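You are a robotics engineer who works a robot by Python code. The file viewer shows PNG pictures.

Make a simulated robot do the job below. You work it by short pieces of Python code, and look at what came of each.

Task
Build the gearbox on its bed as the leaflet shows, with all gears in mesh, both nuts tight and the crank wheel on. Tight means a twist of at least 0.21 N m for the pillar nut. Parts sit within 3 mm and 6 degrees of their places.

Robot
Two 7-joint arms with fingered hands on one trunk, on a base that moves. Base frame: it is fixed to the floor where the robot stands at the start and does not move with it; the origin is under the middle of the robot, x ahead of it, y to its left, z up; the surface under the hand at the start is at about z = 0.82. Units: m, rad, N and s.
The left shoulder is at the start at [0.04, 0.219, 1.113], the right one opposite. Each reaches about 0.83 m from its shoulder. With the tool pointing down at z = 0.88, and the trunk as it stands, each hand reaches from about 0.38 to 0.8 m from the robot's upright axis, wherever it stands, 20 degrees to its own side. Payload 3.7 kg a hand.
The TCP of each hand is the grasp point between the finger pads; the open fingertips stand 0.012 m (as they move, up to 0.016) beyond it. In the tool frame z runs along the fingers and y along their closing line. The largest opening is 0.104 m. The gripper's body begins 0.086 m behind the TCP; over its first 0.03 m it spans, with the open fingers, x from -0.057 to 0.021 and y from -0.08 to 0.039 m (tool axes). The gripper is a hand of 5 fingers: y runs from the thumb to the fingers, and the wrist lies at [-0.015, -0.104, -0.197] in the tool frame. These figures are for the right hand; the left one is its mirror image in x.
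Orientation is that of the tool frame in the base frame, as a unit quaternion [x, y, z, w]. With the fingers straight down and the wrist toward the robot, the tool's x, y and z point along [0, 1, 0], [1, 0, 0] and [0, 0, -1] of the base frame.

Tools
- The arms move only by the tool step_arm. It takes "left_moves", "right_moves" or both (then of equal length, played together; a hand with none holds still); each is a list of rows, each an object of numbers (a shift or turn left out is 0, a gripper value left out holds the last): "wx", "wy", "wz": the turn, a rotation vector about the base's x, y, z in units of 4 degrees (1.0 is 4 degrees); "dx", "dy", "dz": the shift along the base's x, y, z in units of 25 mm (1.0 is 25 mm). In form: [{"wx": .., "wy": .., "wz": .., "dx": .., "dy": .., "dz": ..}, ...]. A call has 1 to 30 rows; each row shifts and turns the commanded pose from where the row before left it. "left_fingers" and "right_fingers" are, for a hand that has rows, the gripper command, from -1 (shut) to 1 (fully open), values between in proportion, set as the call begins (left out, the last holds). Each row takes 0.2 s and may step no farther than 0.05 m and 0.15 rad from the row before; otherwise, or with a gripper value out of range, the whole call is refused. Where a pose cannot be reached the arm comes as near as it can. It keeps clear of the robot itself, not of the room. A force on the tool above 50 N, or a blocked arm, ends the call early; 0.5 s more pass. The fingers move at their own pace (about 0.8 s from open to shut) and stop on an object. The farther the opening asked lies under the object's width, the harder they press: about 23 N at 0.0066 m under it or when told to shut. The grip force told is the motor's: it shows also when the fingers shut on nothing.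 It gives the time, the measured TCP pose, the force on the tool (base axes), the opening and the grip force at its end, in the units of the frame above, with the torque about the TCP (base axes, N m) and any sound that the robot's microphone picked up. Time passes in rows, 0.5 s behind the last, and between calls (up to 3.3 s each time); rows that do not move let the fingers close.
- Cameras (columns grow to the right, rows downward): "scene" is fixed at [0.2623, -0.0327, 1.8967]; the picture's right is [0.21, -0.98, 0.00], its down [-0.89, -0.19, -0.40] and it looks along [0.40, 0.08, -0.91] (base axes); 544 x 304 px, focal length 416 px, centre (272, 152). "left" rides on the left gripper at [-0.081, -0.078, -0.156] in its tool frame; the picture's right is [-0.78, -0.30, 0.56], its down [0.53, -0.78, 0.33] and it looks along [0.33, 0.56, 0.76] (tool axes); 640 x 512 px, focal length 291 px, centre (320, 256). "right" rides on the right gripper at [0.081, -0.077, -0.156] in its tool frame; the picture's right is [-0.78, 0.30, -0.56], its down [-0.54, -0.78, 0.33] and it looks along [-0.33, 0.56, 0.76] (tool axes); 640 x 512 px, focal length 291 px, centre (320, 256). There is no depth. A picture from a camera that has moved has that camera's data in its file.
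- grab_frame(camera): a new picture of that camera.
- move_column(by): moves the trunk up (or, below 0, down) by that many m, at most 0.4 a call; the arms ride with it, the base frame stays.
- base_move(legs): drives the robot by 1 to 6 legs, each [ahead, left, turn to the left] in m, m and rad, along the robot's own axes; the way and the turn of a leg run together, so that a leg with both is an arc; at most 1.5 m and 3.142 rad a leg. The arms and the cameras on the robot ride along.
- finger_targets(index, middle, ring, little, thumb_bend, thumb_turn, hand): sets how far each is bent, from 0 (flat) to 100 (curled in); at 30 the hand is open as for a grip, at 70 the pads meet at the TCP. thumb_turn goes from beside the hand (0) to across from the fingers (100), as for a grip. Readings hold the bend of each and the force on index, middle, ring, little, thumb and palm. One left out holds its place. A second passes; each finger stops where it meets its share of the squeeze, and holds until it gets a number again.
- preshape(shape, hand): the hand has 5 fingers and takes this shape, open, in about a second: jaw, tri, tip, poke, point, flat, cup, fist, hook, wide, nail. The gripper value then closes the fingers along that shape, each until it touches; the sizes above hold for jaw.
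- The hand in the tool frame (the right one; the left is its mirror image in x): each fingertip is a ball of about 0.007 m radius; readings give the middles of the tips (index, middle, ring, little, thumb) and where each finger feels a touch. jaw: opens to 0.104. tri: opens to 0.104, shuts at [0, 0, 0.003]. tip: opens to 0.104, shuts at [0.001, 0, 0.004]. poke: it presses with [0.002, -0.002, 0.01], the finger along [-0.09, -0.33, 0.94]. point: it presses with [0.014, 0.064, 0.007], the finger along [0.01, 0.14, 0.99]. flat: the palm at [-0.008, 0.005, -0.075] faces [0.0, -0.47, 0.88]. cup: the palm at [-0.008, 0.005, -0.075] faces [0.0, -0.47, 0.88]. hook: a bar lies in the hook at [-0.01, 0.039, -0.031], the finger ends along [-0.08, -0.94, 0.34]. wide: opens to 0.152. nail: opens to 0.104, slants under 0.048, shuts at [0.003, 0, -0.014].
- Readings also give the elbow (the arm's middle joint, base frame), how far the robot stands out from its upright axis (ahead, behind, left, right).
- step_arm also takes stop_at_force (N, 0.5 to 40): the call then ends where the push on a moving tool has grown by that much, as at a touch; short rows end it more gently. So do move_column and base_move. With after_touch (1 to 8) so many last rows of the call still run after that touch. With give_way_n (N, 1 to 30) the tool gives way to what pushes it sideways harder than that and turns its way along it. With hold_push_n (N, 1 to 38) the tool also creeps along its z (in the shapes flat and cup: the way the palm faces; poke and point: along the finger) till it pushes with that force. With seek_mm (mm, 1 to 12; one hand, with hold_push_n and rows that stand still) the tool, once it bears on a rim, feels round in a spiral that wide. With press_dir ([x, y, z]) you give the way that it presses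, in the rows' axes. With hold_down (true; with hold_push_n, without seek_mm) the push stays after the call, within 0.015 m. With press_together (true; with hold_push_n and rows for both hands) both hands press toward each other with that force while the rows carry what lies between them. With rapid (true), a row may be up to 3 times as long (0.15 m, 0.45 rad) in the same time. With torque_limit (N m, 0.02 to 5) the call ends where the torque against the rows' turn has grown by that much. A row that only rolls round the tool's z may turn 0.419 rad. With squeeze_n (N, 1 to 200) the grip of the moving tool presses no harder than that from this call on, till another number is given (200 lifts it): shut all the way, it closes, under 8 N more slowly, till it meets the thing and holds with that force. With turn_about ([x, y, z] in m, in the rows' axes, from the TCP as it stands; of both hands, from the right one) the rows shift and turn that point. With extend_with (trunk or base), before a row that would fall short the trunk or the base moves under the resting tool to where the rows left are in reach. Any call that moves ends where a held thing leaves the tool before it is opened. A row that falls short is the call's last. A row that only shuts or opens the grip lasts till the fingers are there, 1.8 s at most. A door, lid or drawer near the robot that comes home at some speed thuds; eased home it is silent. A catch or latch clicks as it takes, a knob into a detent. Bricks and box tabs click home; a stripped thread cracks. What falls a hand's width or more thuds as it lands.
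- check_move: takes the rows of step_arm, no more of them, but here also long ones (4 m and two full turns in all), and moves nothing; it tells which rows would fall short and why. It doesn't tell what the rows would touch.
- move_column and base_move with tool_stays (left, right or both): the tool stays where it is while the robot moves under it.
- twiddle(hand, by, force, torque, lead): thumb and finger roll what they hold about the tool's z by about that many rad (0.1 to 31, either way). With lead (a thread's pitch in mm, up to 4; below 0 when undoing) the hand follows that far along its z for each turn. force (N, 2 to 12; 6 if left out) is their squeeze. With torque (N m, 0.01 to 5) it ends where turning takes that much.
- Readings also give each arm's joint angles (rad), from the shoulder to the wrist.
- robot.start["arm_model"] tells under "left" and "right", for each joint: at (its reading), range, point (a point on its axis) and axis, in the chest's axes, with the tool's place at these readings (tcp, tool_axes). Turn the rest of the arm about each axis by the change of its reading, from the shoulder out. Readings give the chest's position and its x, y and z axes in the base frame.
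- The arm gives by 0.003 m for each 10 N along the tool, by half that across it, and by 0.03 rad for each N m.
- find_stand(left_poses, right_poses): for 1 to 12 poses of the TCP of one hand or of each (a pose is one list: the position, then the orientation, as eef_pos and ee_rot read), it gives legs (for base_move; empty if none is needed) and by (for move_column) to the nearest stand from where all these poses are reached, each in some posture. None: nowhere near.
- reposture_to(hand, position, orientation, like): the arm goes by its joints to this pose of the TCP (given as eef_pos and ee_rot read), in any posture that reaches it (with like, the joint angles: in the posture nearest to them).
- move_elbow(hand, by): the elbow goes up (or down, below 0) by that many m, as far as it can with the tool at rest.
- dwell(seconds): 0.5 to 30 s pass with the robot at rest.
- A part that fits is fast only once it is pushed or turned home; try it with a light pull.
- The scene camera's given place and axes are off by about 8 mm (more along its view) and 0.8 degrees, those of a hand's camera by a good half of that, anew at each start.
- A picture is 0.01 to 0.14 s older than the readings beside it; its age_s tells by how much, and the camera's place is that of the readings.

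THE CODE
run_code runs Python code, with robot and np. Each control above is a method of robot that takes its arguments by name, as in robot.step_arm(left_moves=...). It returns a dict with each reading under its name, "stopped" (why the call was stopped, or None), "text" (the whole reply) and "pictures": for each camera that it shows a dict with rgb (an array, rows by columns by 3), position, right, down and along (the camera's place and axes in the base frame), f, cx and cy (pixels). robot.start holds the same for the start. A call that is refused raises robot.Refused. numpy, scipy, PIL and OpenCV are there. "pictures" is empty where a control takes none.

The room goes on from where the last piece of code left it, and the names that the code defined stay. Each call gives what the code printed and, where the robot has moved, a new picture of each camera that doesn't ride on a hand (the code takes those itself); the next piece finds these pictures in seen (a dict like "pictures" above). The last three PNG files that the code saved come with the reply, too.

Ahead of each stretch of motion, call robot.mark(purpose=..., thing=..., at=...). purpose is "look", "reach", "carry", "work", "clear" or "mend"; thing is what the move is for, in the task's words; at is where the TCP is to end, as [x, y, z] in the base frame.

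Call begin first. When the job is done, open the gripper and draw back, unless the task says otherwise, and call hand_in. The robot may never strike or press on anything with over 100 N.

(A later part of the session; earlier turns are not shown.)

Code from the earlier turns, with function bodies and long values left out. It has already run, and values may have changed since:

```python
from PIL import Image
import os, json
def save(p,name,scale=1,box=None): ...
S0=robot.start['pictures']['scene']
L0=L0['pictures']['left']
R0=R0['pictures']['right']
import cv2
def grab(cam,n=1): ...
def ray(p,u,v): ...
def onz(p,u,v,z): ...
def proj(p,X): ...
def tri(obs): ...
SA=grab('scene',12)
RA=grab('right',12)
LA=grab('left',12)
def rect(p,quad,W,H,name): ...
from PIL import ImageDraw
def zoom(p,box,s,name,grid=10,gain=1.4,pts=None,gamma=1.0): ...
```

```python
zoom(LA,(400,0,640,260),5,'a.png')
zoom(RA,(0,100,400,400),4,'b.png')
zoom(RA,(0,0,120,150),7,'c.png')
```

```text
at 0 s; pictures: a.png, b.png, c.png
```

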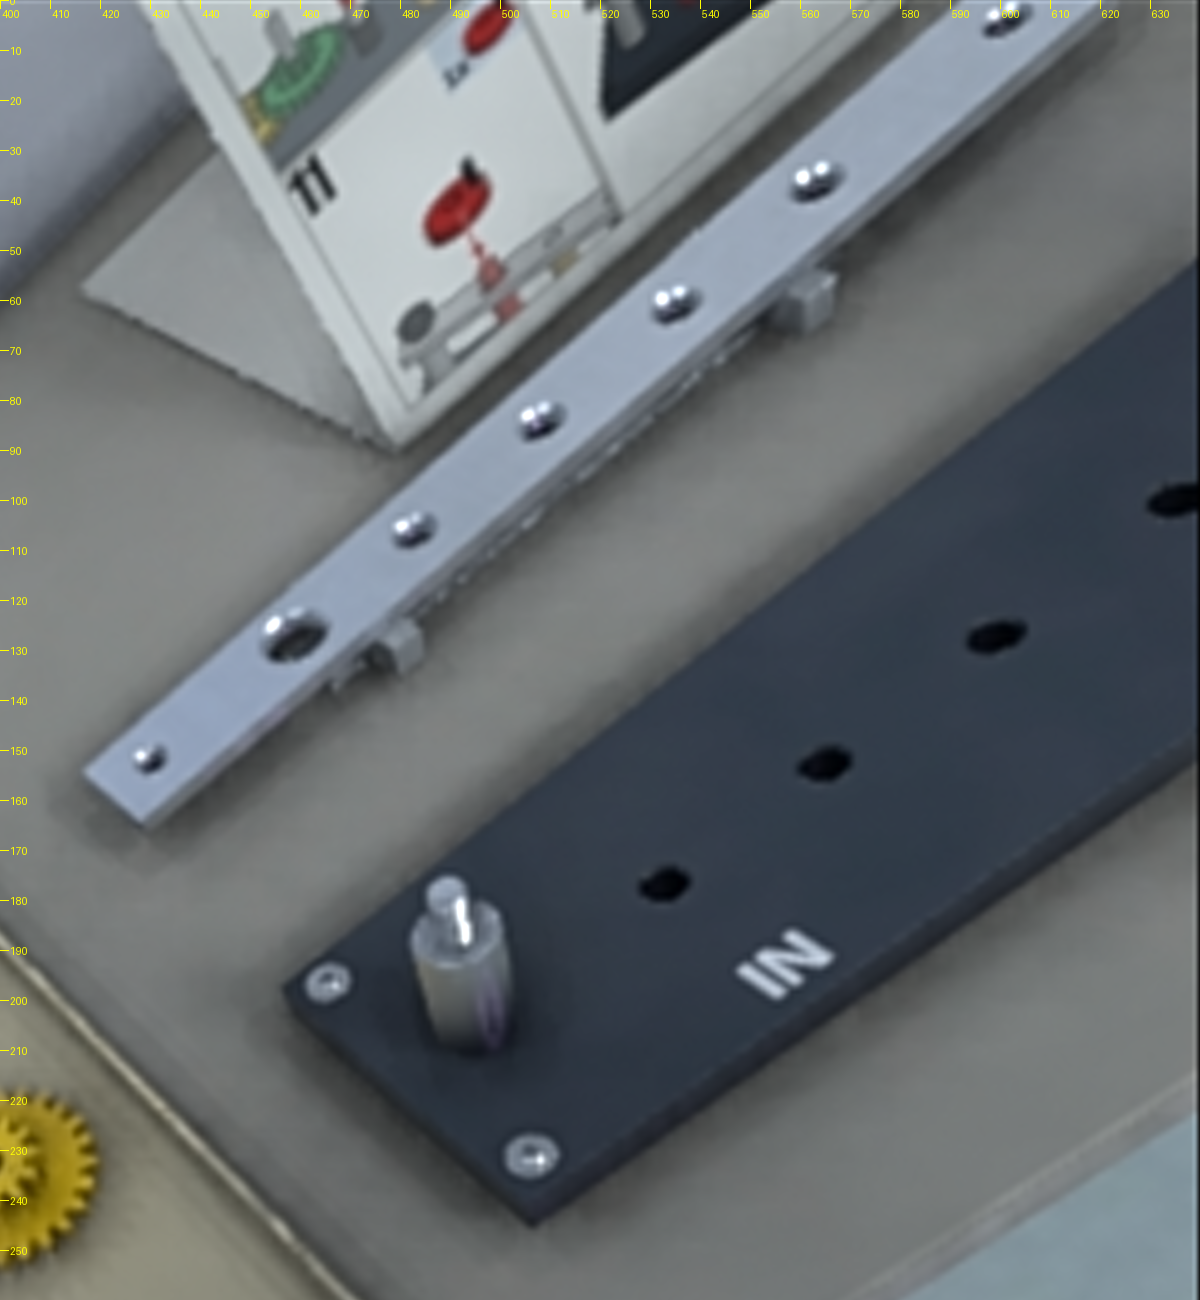

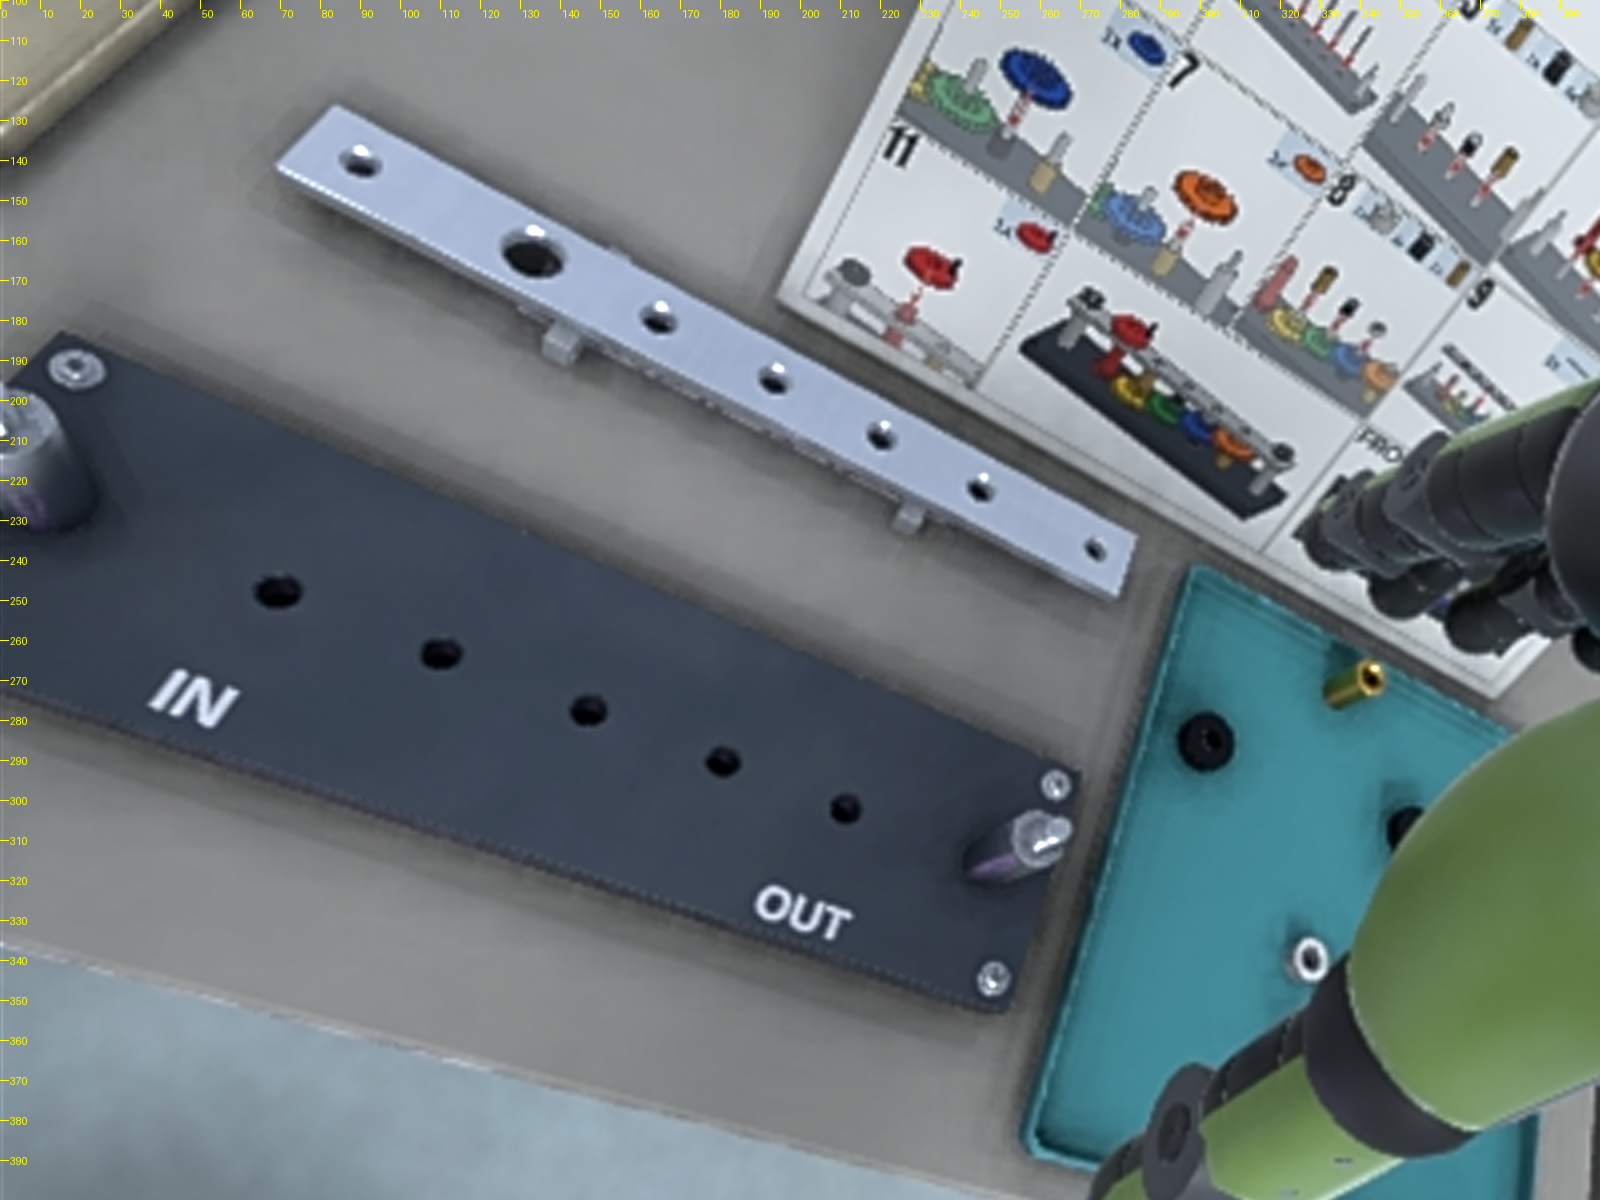

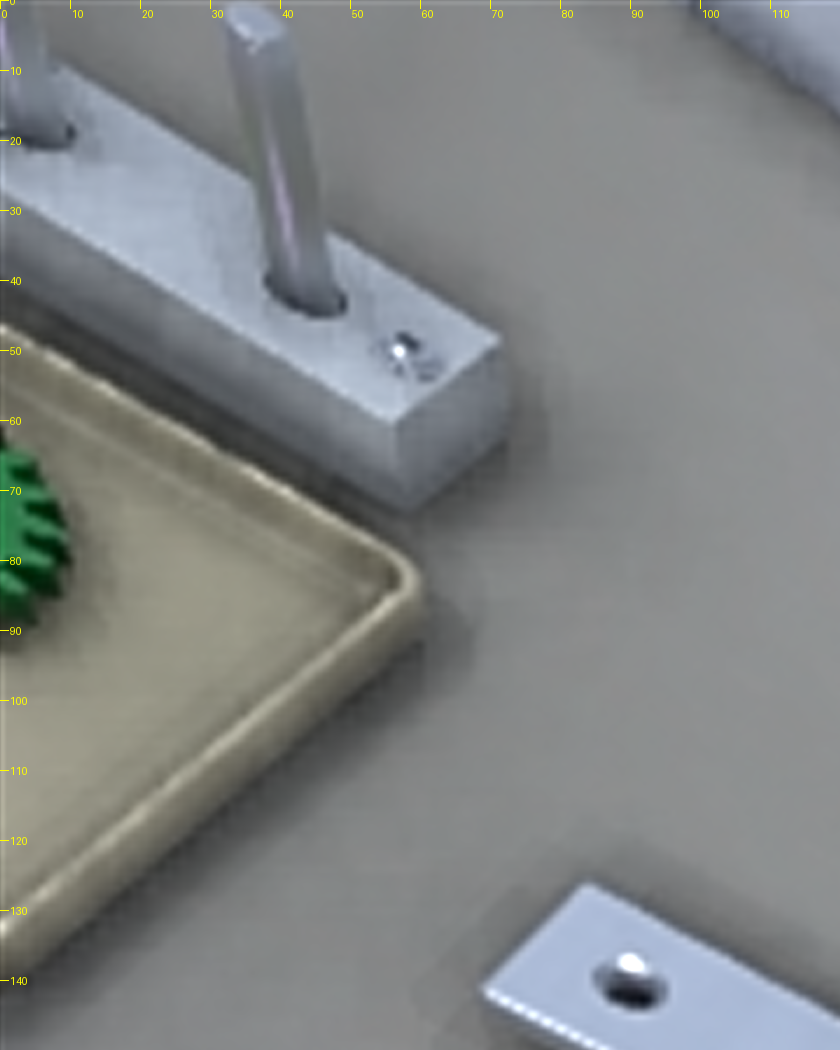

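```python
from scipy.spatial.transform import Rotation as Rot
from scipy.optimize import least_squares
def cen(p,u,v,r,dark=True,ch=None):
    g=np.asarray(p['rgb'],float); g=g.mean(2) if ch is None else g[...,ch]
    for it in range(3):
        x0,x1,y0,y1=int(max(0,u-r-3)),int(min(g.shape[1],u+r+4)),int(max(0,v-r-3)),int(min(g.shape[0],v+r+4))
        yy,xx=np.mgrid[y0:y1,x0:x1];a=g[y0:y1,x0:x1]*(-1 if dark else 1)
        d=np.hypot(xx-u,yy-v);bg=np.median(a[(d>r)&(d<r+2.5)]);pk=np.percentile(a[d<r],92)
        w=np.clip((a-bg)/(pk-bg)-0.25,0,0.55)*(d<=r)
        u,v=(w*xx).sum()/w.sum(),(w*yy).sum()/w.sum()
    return float(u),float(v)
V={'S0':('scene',SA),'L0':('left',LA),'R0':('right',RA)}
OBS={}
def ob(v,n,u,w,s=0.4): OBS[(v,n)]=(u,w,s)
for n,u,v in [('h1',241.6,186.5),('h2',258.9,187.7),('h4',293.2,189.7),('h5',310.4,191)]: ob('S0',n,*cen(SA,u,v,3),0.2)
for n,u,v in [('h1',532.9,176.8),('h2',564.9,152.7),('h3',599.2,127.2)]: ob('L0',n,*cen(LA,u,v,8),0.2)
for n,u,v in [('h1',69.5,247.7),('h2',110.3,263.4),('h3',147.1,277.5),('h4',180.7,290.3),('h5',211.3,302.1)]: ob('R0',n,*cen(RA,u,v,8),0.2)
for n,u,v in [('r1',123.1,83.25),('r2',139.1,84.1),('r3',155.1,85.1),('r4',171,86),('r5',187,86.75),('rs',196.5,97),('blue',133.9,120.75),('green',176.5,123.9),('yellow',176,159.25),('orange',139.4,173.4),('crank',106.75,177.25),('red',111,137.1),('bs1',215.75,170.6),('bs2',211.75,199.1),('b0',226.6,133.7),('b1',246.8,135),('b2',263.1,135.8),('b3',279.6,136.8),('b4',296,137.8),('b5',312.4,138.8),('brassA',389.7,141.5),('whiteA',392.9,192.3),('p1',217.1,177.6),('bc1',221,128.2),('bc2',219.8,139.3)]: ob('S0',n,u,v)
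for n,u,v in [('r2',286,198.5),('r3',301.5,182.8),('r4',318.2,166.5),('r5',335.4,149.6),('rs',356.2,160),('green',359.8,201),('yellow',397.5,232.4),('orange',367.6,288),('crank',333.8,326),('red',299,271.8),('bs1',465.6,196.4),('bs2',506.3,231),('b0',429.8,151.5),('b1',458.6,126.7),('b2',482.6,105.7),('b3',508.2,83.9),('b4',535,60.4),('b5',563.4,36),('p1',489.2,178.4),('bc1',416.5,154.2),('bc2',428.6,164.5)]: ob('L0',n,u,v)
for n,u,v in [('r5',36.8,3.5),('rs',58,51),('bs1',19.1,192.1),('b0',90.1,140.3),('b1',133,163),('b2',164.5,179.3),('b3',193.5,194.5),('b4',220.3,208.5),('b5',245.2,221.6),('brassA',342.7,269.3),('whiteA',327.6,339.6),('bc1',84,126),('bc2',69,141.5)]: ob('R0',n,u,v)
CAL={c:np.zeros(6) for c in ['scene','left','right']}
def corr(cam,p,c=None):
    c=CAL[cam] if c is None else c
    A=np.array([p['right'],p['down'],p['along']],float).T
    U,_,Wt=np.linalg.svd(A);A=U@Wt
    B=A@Rot.from_rotvec(c[3:6]).as_matrix()
    q=dict(p);q['position']=np.array(p['position'])+A@c[:3];q['right'],q['down'],q['along']=B.T
    return q
def CV(v): return corr(*V[v])
PRI={}   # name -> (xyz, sigma xyz)
EXTRA=[]
P={}
def ba(verbose=True):
    global P
    names=sorted({n for (v,n) in OBS if sum(1 for (w,m) in OBS if m==n)>=2 or n in PRI})
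    X0=[]
    for n in names:
        o=[(CV(v),u,w) for (v,m),(u,w,s) in OBS.items() if m==n]
        X0.append(tri(o)[0] if len(o)>1 else onz(*o[0],PRI[n][0][2]))
    cams=list(CAL);vs=list(V)
    keys=[k for k in OBS if k[1] in names]
    ix={n:i for i,n in enumerate(names)}
    def f(x,det=False):
        C={c:x[6*i:6*i+6] for i,c in enumerate(cams)};D=x[18:18+6*len(vs)].reshape(-1,6);X=x[18+6*len(vs):].reshape(-1,3)
        cv={v:corr(V[v][0],V[v][1],C[V[v][0]]+D[i]) for i,v in enumerate(vs)}
        e=np.array([proj(cv[v],X[ix[n]])-OBS[(v,n)][:2] for v,n in keys])
        if det: return e
        r=[(e/np.array([OBS[k][2] for k in keys])[:,None]).ravel()]
        for c in cams: r.append(C[c]/(np.array([.006,.006,.01,.01,.01,.01]) if c=='scene' else np.array([.003,.003,.004,.006,.006,.006])))
        for i,v in enumerate(vs): r.append(D[i]/(1e-5 if V[v][0]=='scene' else np.array([.0003]*3+[.0012]*3)))
        for n,(m,s) in PRI.items():
            if n in ix: r.append((X[ix[n]]-m)/s)
        for g in EXTRA: r.append(np.atleast_1d(g(lambda n:X[ix[n]])))
        return np.concatenate(r)
    x0=np.concatenate([CAL[c] for c in cams]+[np.zeros(6*len(vs)),np.ravel(X0)])
    s=least_squares(f,x0,x_scale=0.001,loss='soft_l1',f_scale=2,max_nfev=30)
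    for i,c in enumerate(cams): CAL[c]=s.x[6*i:6*i+6]
    P=dict(zip(names,s.x[18+6*len(vs):].reshape(-1,3)))
    e=f(s.x,True)
    print('rms',np.sqrt((e**2).mean()).round(2),[(k,x.round(1)) for k,x in zip(keys,e) if np.hypot(*x)>0.9])
    for c in cams: print(c,CAL[c].round(4))
    if verbose:
        for n in names: print(n,P[n].round(4))
EXTRA.append(lambda g:[(g(n)[2]-g('h1')[2])/0.0002 for n in ['h2','h3','h4','h5']])
EXTRA.append(lambda g:[(g(n)[2]-g('r5')[2])/0.0003 for n in ['r2','r3','r4']])
EXTRA.append(lambda g:[(g(n)[2]-g('green')[2])/0.0003 for n in ['yellow']])
np.set_printoptions(suppress=True,linewidth=160)
ba()
```

```text
rms 0.25 [(('S0', 'crank'), array([ 0.3, -1.9])), (('S0', 'p1'), array([-0.2, -1.1]))]
scene [-0.0032  0.005   0.0008 -0.0058  0.0032  0.0126]
left [-0.0046 -0.0017  0.001  -0.0032 -0.0126 -0.0073]
right [ 0.0021  0.001  -0.0006 -0.0044  0.0048  0.0008]
b0 [0.7366 0.1965 0.8426]
b1 [0.7427 0.1395 0.844 ]
b2 [0.7488 0.0943 0.8443]
b3 [0.7548 0.0488 0.8439]
b4 [0.7606 0.0034 0.8444]
b5 [ 0.7667 -0.0422  0.8439]
bc1 [0.7514 0.2155 0.8412]
bc2 [0.7172 0.2109 0.8408]
brassA [ 0.7964 -0.2532  0.8513]
bs1 [0.6235 0.1989 0.8413]
bs2 [0.5414 0.1888 0.8455]
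crank [0.5739 0.5193 0.7689]
green [0.7388 0.3433 0.8429]
h1 [0.5922 0.1197 0.8412]
h2 [0.598  0.0744 0.8412]
h3 [0.6038 0.0292 0.8412]
h4 [ 0.6097 -0.0161  0.8412]
h5 [ 0.6153 -0.0613  0.8412]
orange [0.5787 0.403  0.8326]
p1 [0.5836 0.177  0.9133]
r2 [0.814  0.4636 0.8981]
r3 [0.8205 0.4187 0.8981]
r4 [0.8265 0.3733 0.8981]
r5 [0.8331 0.3285 0.8981]
red [0.6435 0.4868 0.8927]
rs [0.8349 0.3107 0.8423]
whiteA [ 0.6587 -0.279   0.8305]
yellow [0.6338 0.3129 0.8429]
at 0 s; pictures: none, as the robot has not moved
```

```python
S=CV('S0');Lc=CV('L0');Rc=CV('R0')
for u,v in [(100,219),(200,227.5),(340,236),(470,244)]: print('edge',onz(S,u,v,0.82).round(3))
print(onz(Rc,0,336,0.82),onz(Rc,200,380,.82))
for z in [0.1,0.2,0.3,0.4]:
    print(z,[onz(Rc,u,v,z).round(3)[:2] for u,v in [(0,460),(30,455),(75,472),(100,510)]],[onz(Lc,u,v,z).round(3)[:2] for u,v in [(640,408),(622,430),(617,460),(622,510)]])
for n,u,v in [('brassA',389.7,141.5),('nutA',409,165),('blackA',429.8,168.7),('whiteB',416,181.7),('whiteA',392.9,192.3),('blackB',432.7,197.5),('brassB',398,214.5)]: print(n,onz(S,u,v,0.838).round(3))
print('nutB',onz(Rc,302,285,0.835))
def Rdown(yaw):
    return Rot.from_euler('z',yaw,degrees=True)*Rot.from_matrix(np.array([[0,1,0],[1,0,0],[0,0,-1.]]).T)
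def pose(p,yaw): return list(map(float,p))+list(map(float,Rdown(yaw).as_quat()))
lp=[pose([0.808,0.51,0.89],7),pose([0.808,0.51,0.95],7),pose([0.833,0.328,0.95],7),pose([0.615,-0.061,0.88],7),pose([0.615,-0.061,0.95],7),pose([0.592,0.12,0.85],7),pose([0.58,0.47,0.83],7)]
rp=[pose([0.796,-0.253,0.84],7),pose([0.74,-0.385,0.83],7),pose([0.61,-0.28,0.83],7),pose([0.584,0.177,0.92],7),pose([0.6,0.074,0.88],7),pose([0.755,0.049,0.84],7)]
print(robot.find_stand(left_poses=lp,right_poses=rp)['text'])
print(robot.find_stand(left_poses=lp)['text'])
print(robot.find_stand(right_poses=rp)['text'])
```

```text
edge [0.44 0.47 0.82]
edge [0.469 0.205 0.82 ]
edge [ 0.517 -0.156  0.82 ]
edge [ 0.561 -0.487  0.82 ]
[0.48202977 0.11269977 0.82      ] [ 0.51823097 -0.10410834  0.82      ]
0.1 [array([0.244, 0.099]), array([0.268, 0.049]), array([ 0.258, -0.069]), array([ 0.196, -0.179])] [array([0.245, 0.09 ]), array([0.213, 0.156]), array([0.159, 0.208]), array([0.068, 0.266])]
0.2 [array([0.264, 0.091]), array([0.286, 0.045]), array([ 0.277, -0.064]), array([ 0.22 , -0.164])] [array([0.255, 0.105]), array([0.226, 0.165]), array([0.176, 0.213]), array([0.093, 0.266])]
0.3 [array([0.283, 0.082]), array([0.303, 0.04 ]), array([ 0.295, -0.058]), array([ 0.244, -0.149])] [array([0.266, 0.12 ]), array([0.239, 0.175]), array([0.194, 0.218]), array([0.119, 0.266])]
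0.4 [array([0.303, 0.073]), array([0.321, 0.036]), array([ 0.314, -0.053]), array([ 0.268, -0.135])] [array([0.277, 0.135]), array([0.253, 0.184]), array([0.212, 0.223]), array([0.145, 0.266])]
brassA [ 0.803 -0.257  0.838]
nutA [ 0.742 -0.314  0.838]
blackA [ 0.742 -0.37   0.838]
whiteB [ 0.697 -0.336  0.838]
whiteA [ 0.655 -0.277  0.838]
blackB [ 0.661 -0.382  0.838]
brassB [ 0.597 -0.295  0.838]
nutB [ 0.72497478 -0.18923567  0.835     ]
legs: [[0.225, 0.075, 0.0]]
by: 0.0
legs: [[0.225, 0.075, 0.0]]
by: 0.0
legs: [[0.225, 0.0, 0.0]]
by: 0.0
at 0 s; pictures: scene
```

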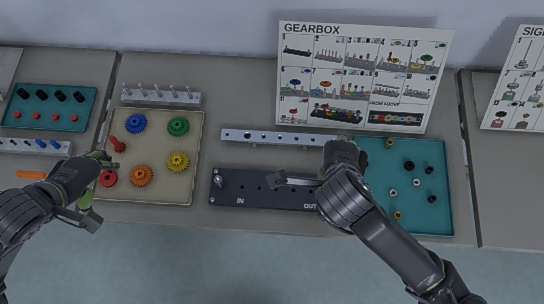

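```python
AM=robot.start['arm_model']
def fk(h,q,full=False):
    m=AM[h];R=np.eye(3);t=np.zeros(3);pts=[];ax=[]
    for i in range(7):
        a=np.array(m['axis'][i]);a=a/np.linalg.norm(a);p=np.array(m['point'][i])
        pts.append(R@p+t);ax.append(R@a)
        th=q[i]-m['at'][i];K=np.array([[0,-a[2],a[1]],[a[2],0,-a[0]],[-a[1],a[0],0]])
        Ri=np.eye(3)+np.sin(th)*K+(1-np.cos(th))*K@K
        t=R@(p-Ri@p)+t;R=R@Ri
    T=R@np.array(m['tcp'])+t;RT=R@np.array(m['tool_axes']).T
    return (T,RT,np.array(pts),np.array(ax)) if full else (T,RT)
def ik(h,p,R,q0,stand):
    bx,by,bh,bz=stand
    Rb=Rot.from_euler('z',bh).as_matrix()
    pc=Rb.T@(np.array(p)-[bx,by,bz]);Rc_=Rb.T@R.as_matrix()
    rg=np.array(AM[h]['range']);mid=rg.mean(1);half=(rg[:,1]-rg[:,0])/2
    def f(q):
        T,RT=fk(h,q)
        return np.concatenate([(T-pc)*100,Rot.from_matrix(RT@Rc_.T).as_rotvec()*20,0.05*((q-mid)/half)**4])
    s=least_squares(f,np.clip(q0,rg[:,0]+.01,rg[:,1]-.01),bounds=(rg[:,0],rg[:,1]),max_nfev=60)
    e=f(s.x);return s.x,np.linalg.norm(e[:3])/100,np.linalg.norm(e[3:6])/20,np.minimum(s.x-rg[:,0],rg[:,1]-s.x)
for stand in [(0.17,0.06,0.128,1.112),(0.19,0.06,0.128,1.112),(0.17,0.06,0.128,1.0)]:
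    print(stand)
    for h,ps in [('left',lp),('right',rp)]:
        for p in ps:
            q,e,er,m=ik(h,p[:3],Rot.from_quat(p[3:]),AM[h]['at'],stand)
            print(h,p[:3],round(e,4),round(er,3),q.round(2),m.min().round(2),m.argmin())
```

```text
(0.17, 0.06, 0.128, 1.112)
left [0.808, 0.51, 0.89] 0.0 0.0 [ 1.3   0.64 -1.    0.85  1.07 -1.07  0.12] 0.81 3
left [0.808, 0.51, 0.95] 0.0 0.0 [ 1.41  0.64 -1.    0.85  1.08 -1.18  0.11] 0.81 3
left [0.833, 0.328, 0.95] 0.0 0.0 [ 1.38  0.39 -1.02  1.03  0.85 -1.31  0.51] 0.7 5
left [0.615, -0.061, 0.88] 0.0 0.0 [ 1.6  -0.22 -1.72  1.5   0.98 -1.53  1.77] 0.18 1
left [0.615, -0.061, 0.95] 0.0 0.0 [ 1.84 -0.22 -1.71  1.5   1.21 -1.49  1.75] 0.18 1
left [0.592, 0.12, 0.85] 0.0 0.0 [ 1.59  0.34 -1.82  2.05  0.83 -1.47  1.82] 0.46 3
left [0.58, 0.47, 0.83] 0.0 0.0 [ 0.58  1.31 -0.74  2.01  0.9  -1.02  0.72] 0.51 3
right [0.796, -0.253, 0.84] 0.0 0.0 [ 1.36  1.09 -1.52  1.46 -1.96  0.85 -2.63] 0.37 6
right [0.74, -0.385, 0.83] 0.0006 0.007 [ 1.77  1.35 -2.11  1.44 -1.57  0.6  -3.  ] 0.0 6
right [0.61, -0.28, 0.83] 0.0 0.0 [ 0.41  1.65 -0.77  2.16 -2.22  0.73 -2.27] 0.36 3
right [0.584, 0.177, 0.92] 0.0 0.0 [ 1.89  0.09 -1.85  1.89 -1.98  1.4  -1.26] 0.49 1
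right [0.6, 0.074, 0.88] 0.0 0.0 [ 1.75  0.43 -1.89  2.13 -2.21  1.4  -1.32] 0.39 3
right [0.755, 0.049, 0.84] 0.0 0.0 [ 1.54  0.47 -1.77  1.57 -2.24  1.13 -1.82] 0.62 4
(0.19, 0.06, 0.128, 1.112)
left [0.808, 0.51, 0.89] 0.0 0.0 [ 1.26  0.73 -1.01  1.    1.07 -1.1   0.19] 0.91 5
left [0.808, 0.51, 0.95] 0.0 0.0 [ 1.37  0.72 -0.99  1.    1.08 -1.21  0.18] 0.79 5
left [0.833, 0.328, 0.95] 0.0 0.0 [ 1.33  0.44 -0.98  1.17  0.82 -1.37  0.56] 0.64 5
left [0.615, -0.061, 0.88] 0.0 0.0 [ 1.63 -0.23 -1.73  1.57  1.   -1.55  1.84] 0.18 1
left [0.615, -0.061, 0.95] 0.0 0.0 [ 1.87 -0.22 -1.72  1.57  1.23 -1.5   1.82] 0.18 1
left [0.592, 0.12, 0.85] 0.0 0.0 [ 1.62  0.34 -1.85  2.12  0.84 -1.49  1.89] 0.4 3
left [0.58, 0.47, 0.83] 0.0 0.0 [ 0.59  1.39 -0.8   2.07  0.9  -0.96  0.78] 0.44 3
right [0.796, -0.253, 0.84] 0.0 0.0 [ 1.2   1.13 -1.31  1.56 -2.03  0.91 -2.61] 0.39 6
right [0.74, -0.385, 0.83] 0.0 0.0 [ 1.27  1.43 -1.5   1.52 -1.69  0.7  -2.99] 0.01 6
right [0.61, -0.28, 0.83] 0.0 0.0 [ 0.49  1.72 -0.91  2.22 -2.28  0.69 -2.2 ] 0.29 3
right [0.584, 0.177, 0.92] 0.0 0.0 [ 1.9   0.07 -1.85  1.94 -1.97  1.42 -1.2 ] 0.47 1
right [0.6, 0.074, 0.88] 0.0 0.0 [ 1.68  0.44 -1.81  2.19 -2.24  1.5  -1.31] 0.33 3
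right [0.755, 0.049, 0.84] 0.0 0.0 [ 1.57  0.49 -1.82  1.66 -2.25  1.15 -1.74] 0.61 4
(0.17, 0.06, 0.128, 1.0)
left [0.808, 0.51, 0.89] 0.0 0.0 [ 1.5   0.61 -0.94  0.79  1.05 -1.28  0.07] 0.72 5
left [0.808, 0.51, 0.95] 0.0 0.0 [ 1.64  0.54 -0.95  0.66  1.05 -1.36  0.01] 0.62 3
left [0.833, 0.328, 0.95] 0.0 0.0 [ 1.61  0.33 -1.02  0.88  0.94 -1.44  0.43] 0.57 5
left [0.615, -0.061, 0.88] 0.0 0.0 [ 1.96 -0.22 -1.69  1.47  1.33 -1.48  1.71] 0.18 1
left [0.615, -0.061, 0.95] 0.0 0.0 [ 2.13 -0.21 -1.66  1.38  1.51 -1.48  1.6 ] 0.19 1
left [0.592, 0.12, 0.85] 0.0 0.0 [ 1.94  0.35 -1.78  2.06  1.2  -1.43  1.76] 0.45 3
left [0.58, 0.47, 0.83] 0.0 0.0 [ 0.85  1.33 -0.67  2.05  1.14 -1.3   0.64] 0.47 3
right [0.796, -0.253, 0.84] 0.0 0.0 [ 1.31  1.06 -1.08  1.48 -1.96  1.22 -2.75] 0.25 6
right [0.74, -0.385, 0.83] 0.0018 0.019 [ 2.08  1.38 -2.09  1.49 -1.57  0.91 -3.  ] 0.0 6
right [0.61, -0.28, 0.83] 0.0 0.0 [ 0.59  1.76 -0.59  2.2  -1.82  0.94 -2.48] 0.32 3
right [0.584, 0.177, 0.92] 0.0 0.0 [ 2.14  0.12 -1.75  1.81 -1.69  1.41 -1.43] 0.52 1
right [0.6, 0.074, 0.88] 0.0 0.0 [ 1.9   0.48 -1.64  2.1  -1.92  1.54 -1.5 ] 0.41 3
right [0.755, 0.049, 0.84] 0.0 0.0 [ 1.55  0.49 -1.43  1.6  -2.16  1.42 -2.02] 0.59 5
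at 0 s; pictures: none, as the robot has not moved
```

```python
robot.mark(purpose='reach',thing='shafts in the rack',at=[0.575,0.43,1.114])
r=robot.base_move(legs=[[0.18,0.023,0.128]])
print(r['text'])
ST=r
L1=grab('left',6);R1=grab('right',6)
V['L1']=('left',L1);V['R1']=('right',R1)
save(L1,'l.png',2);save(R1,'r.png',2)
```

```text
clock: 2.2
left_eef_pos: [0.5684, 0.4312, 1.1135]
left_ee_rot: [0.66, 0.751, -0.003, -0.001]
left_contact_force: [0.1, 0.2, 0.7]
left_ft_torque: [0.0, 0.01, -0.01]
left_finger_gap: 0.1039
left_grasp_force: 0.1
left_shape: jaw
left_bend: [30.0, 30.0, 30.0, 30.0, 30.0, 97.0]
left_finger forces: [0.0, 0.1, 0.0, 0.1, 0.0, 0.0]
left_fingertips: [[-0.0058, 0.0585, 0.003], [0.0103, 0.0587, 0.004], [0.0287, 0.0598, 0.0001], [0.0429, 0.0575, -0.0196], [-0.0002, -0.0595, 0.0021]]
left_joint angles: [1.377, 1.115, -0.578, 1.929, 1.319, -1.871, 0.6]
left_elbow: [0.3012, 0.5556, 1.0999]
right_eef_pos: [0.7362, 0.0233, 1.1258]
right_ee_rot: [0.659, 0.752, -0.002, -0.001]
right_contact_force: [0.3, -0.4, 0.2]
right_ft_torque: [0.03, -0.02, -0.03]
right_finger_gap: 0.1037
right_grasp_force: 0.0
right_shape: jaw
right_bend: [30.0, 30.0, 30.0, 30.0, 30.0, 97.0]
right_finger forces: [0.0, 0.0, 0.1, 0.0, 0.1, 0.0]
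right_fingertips: [[0.0063, 0.0579, 0.0024], [-0.0108, 0.0593, 0.0034], [-0.0275, 0.0593, 0.0004], [-0.0432, 0.0565, -0.0186], [0.0001, -0.0593, 0.0022]]
right_joint angles: [1.688, 0.361, -1.018, 1.494, -2.107, 1.84, -2.224]
right_elbow: [0.5523, -0.2338, 1.1563]
trunk travel left (down, up): [-0.35, 0.121]
robot x, y, heading: [0.1735, 0.0338, 0.129]
stands out: [0.631, 0.373, 0.578, 0.391]
chest position: [0.179, 0.0363, 1.1126]
chest axes: [[0.9916, 0.1295, -0.0023], [-0.1295, 0.9916, -0.0013], [0.0021, 0.0016, 1.0]]
at 2 s; pictures: scene, l.png, r.png
```

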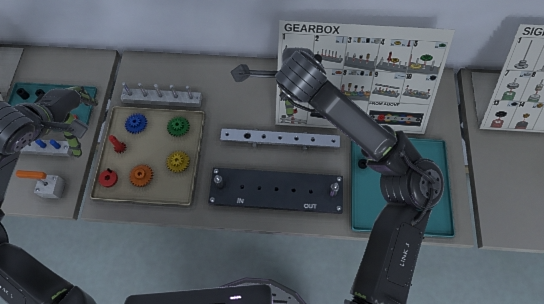

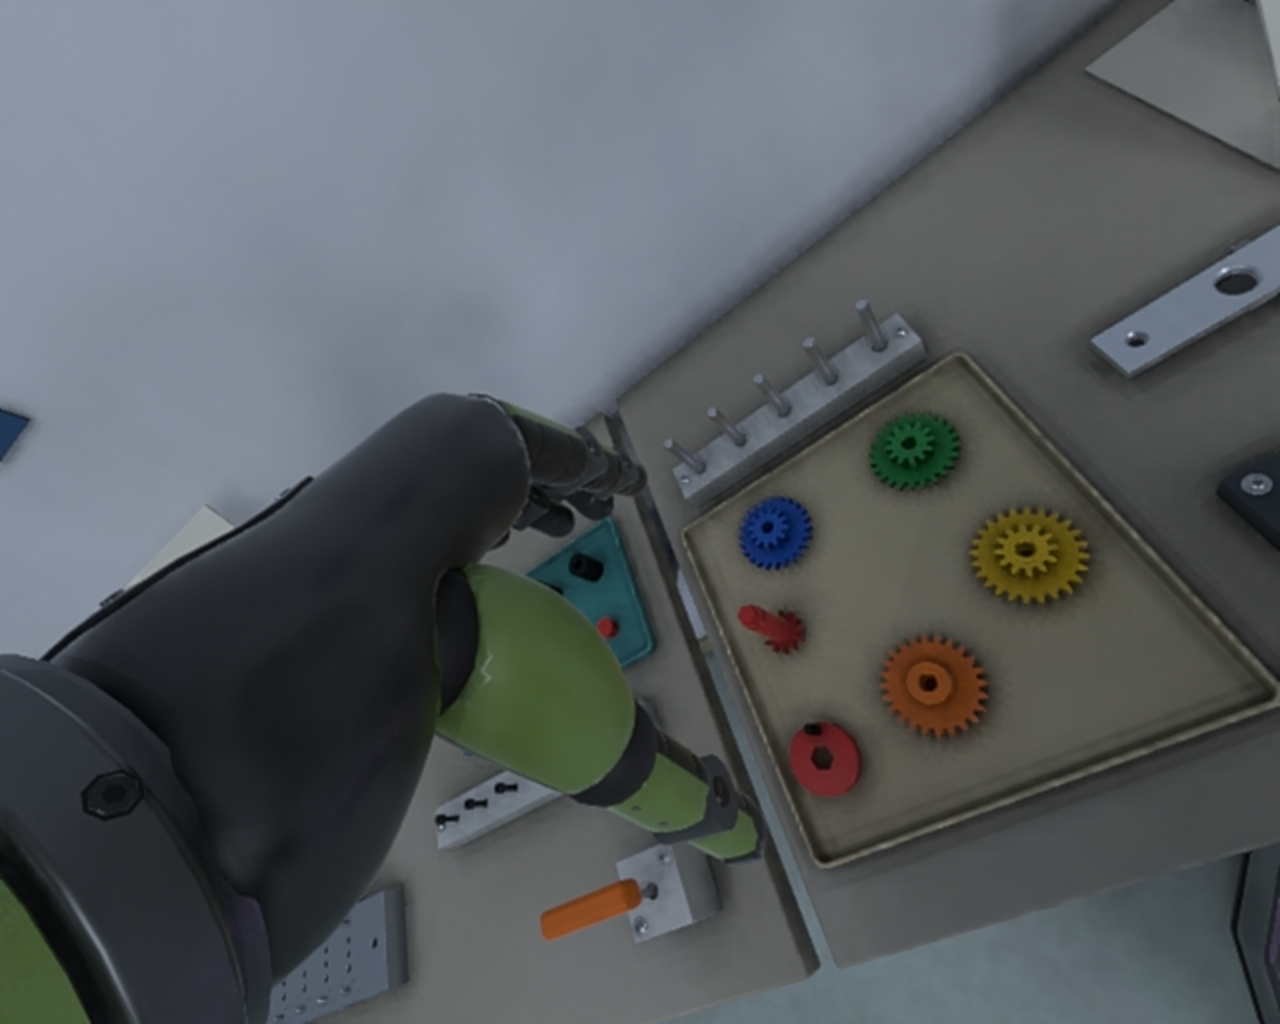

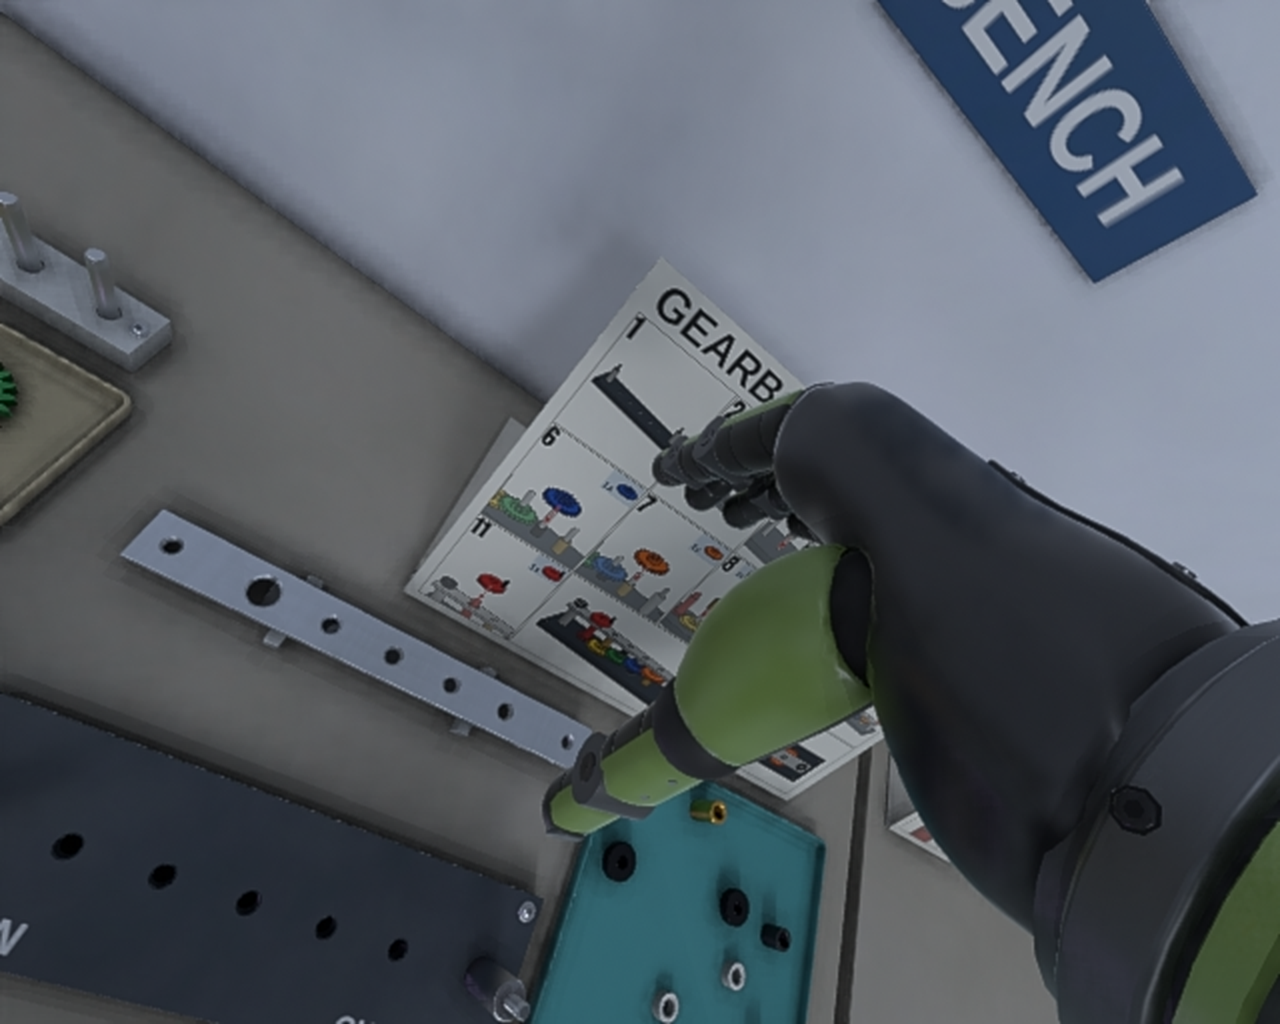

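```python
S1=grab('scene',8);V['S1']=('scene',S1)
def pp(v): 
    c=CV(v);return np.array([proj(c,P[n]) for n in P])
zoom(L1,(325,135,640,420),5,'a.png',pts=pp('L1'),gain=1.6)
zoom(R1,(0,240,420,512),4,'b.png',pts=pp('R1'),gain=1.6)
zoom(R1,(0,85,110,215),8,'c.png',pts=pp('R1'),gain=1.6)
```

```text
at 2 s; pictures: a.png, b.png, c.png
```

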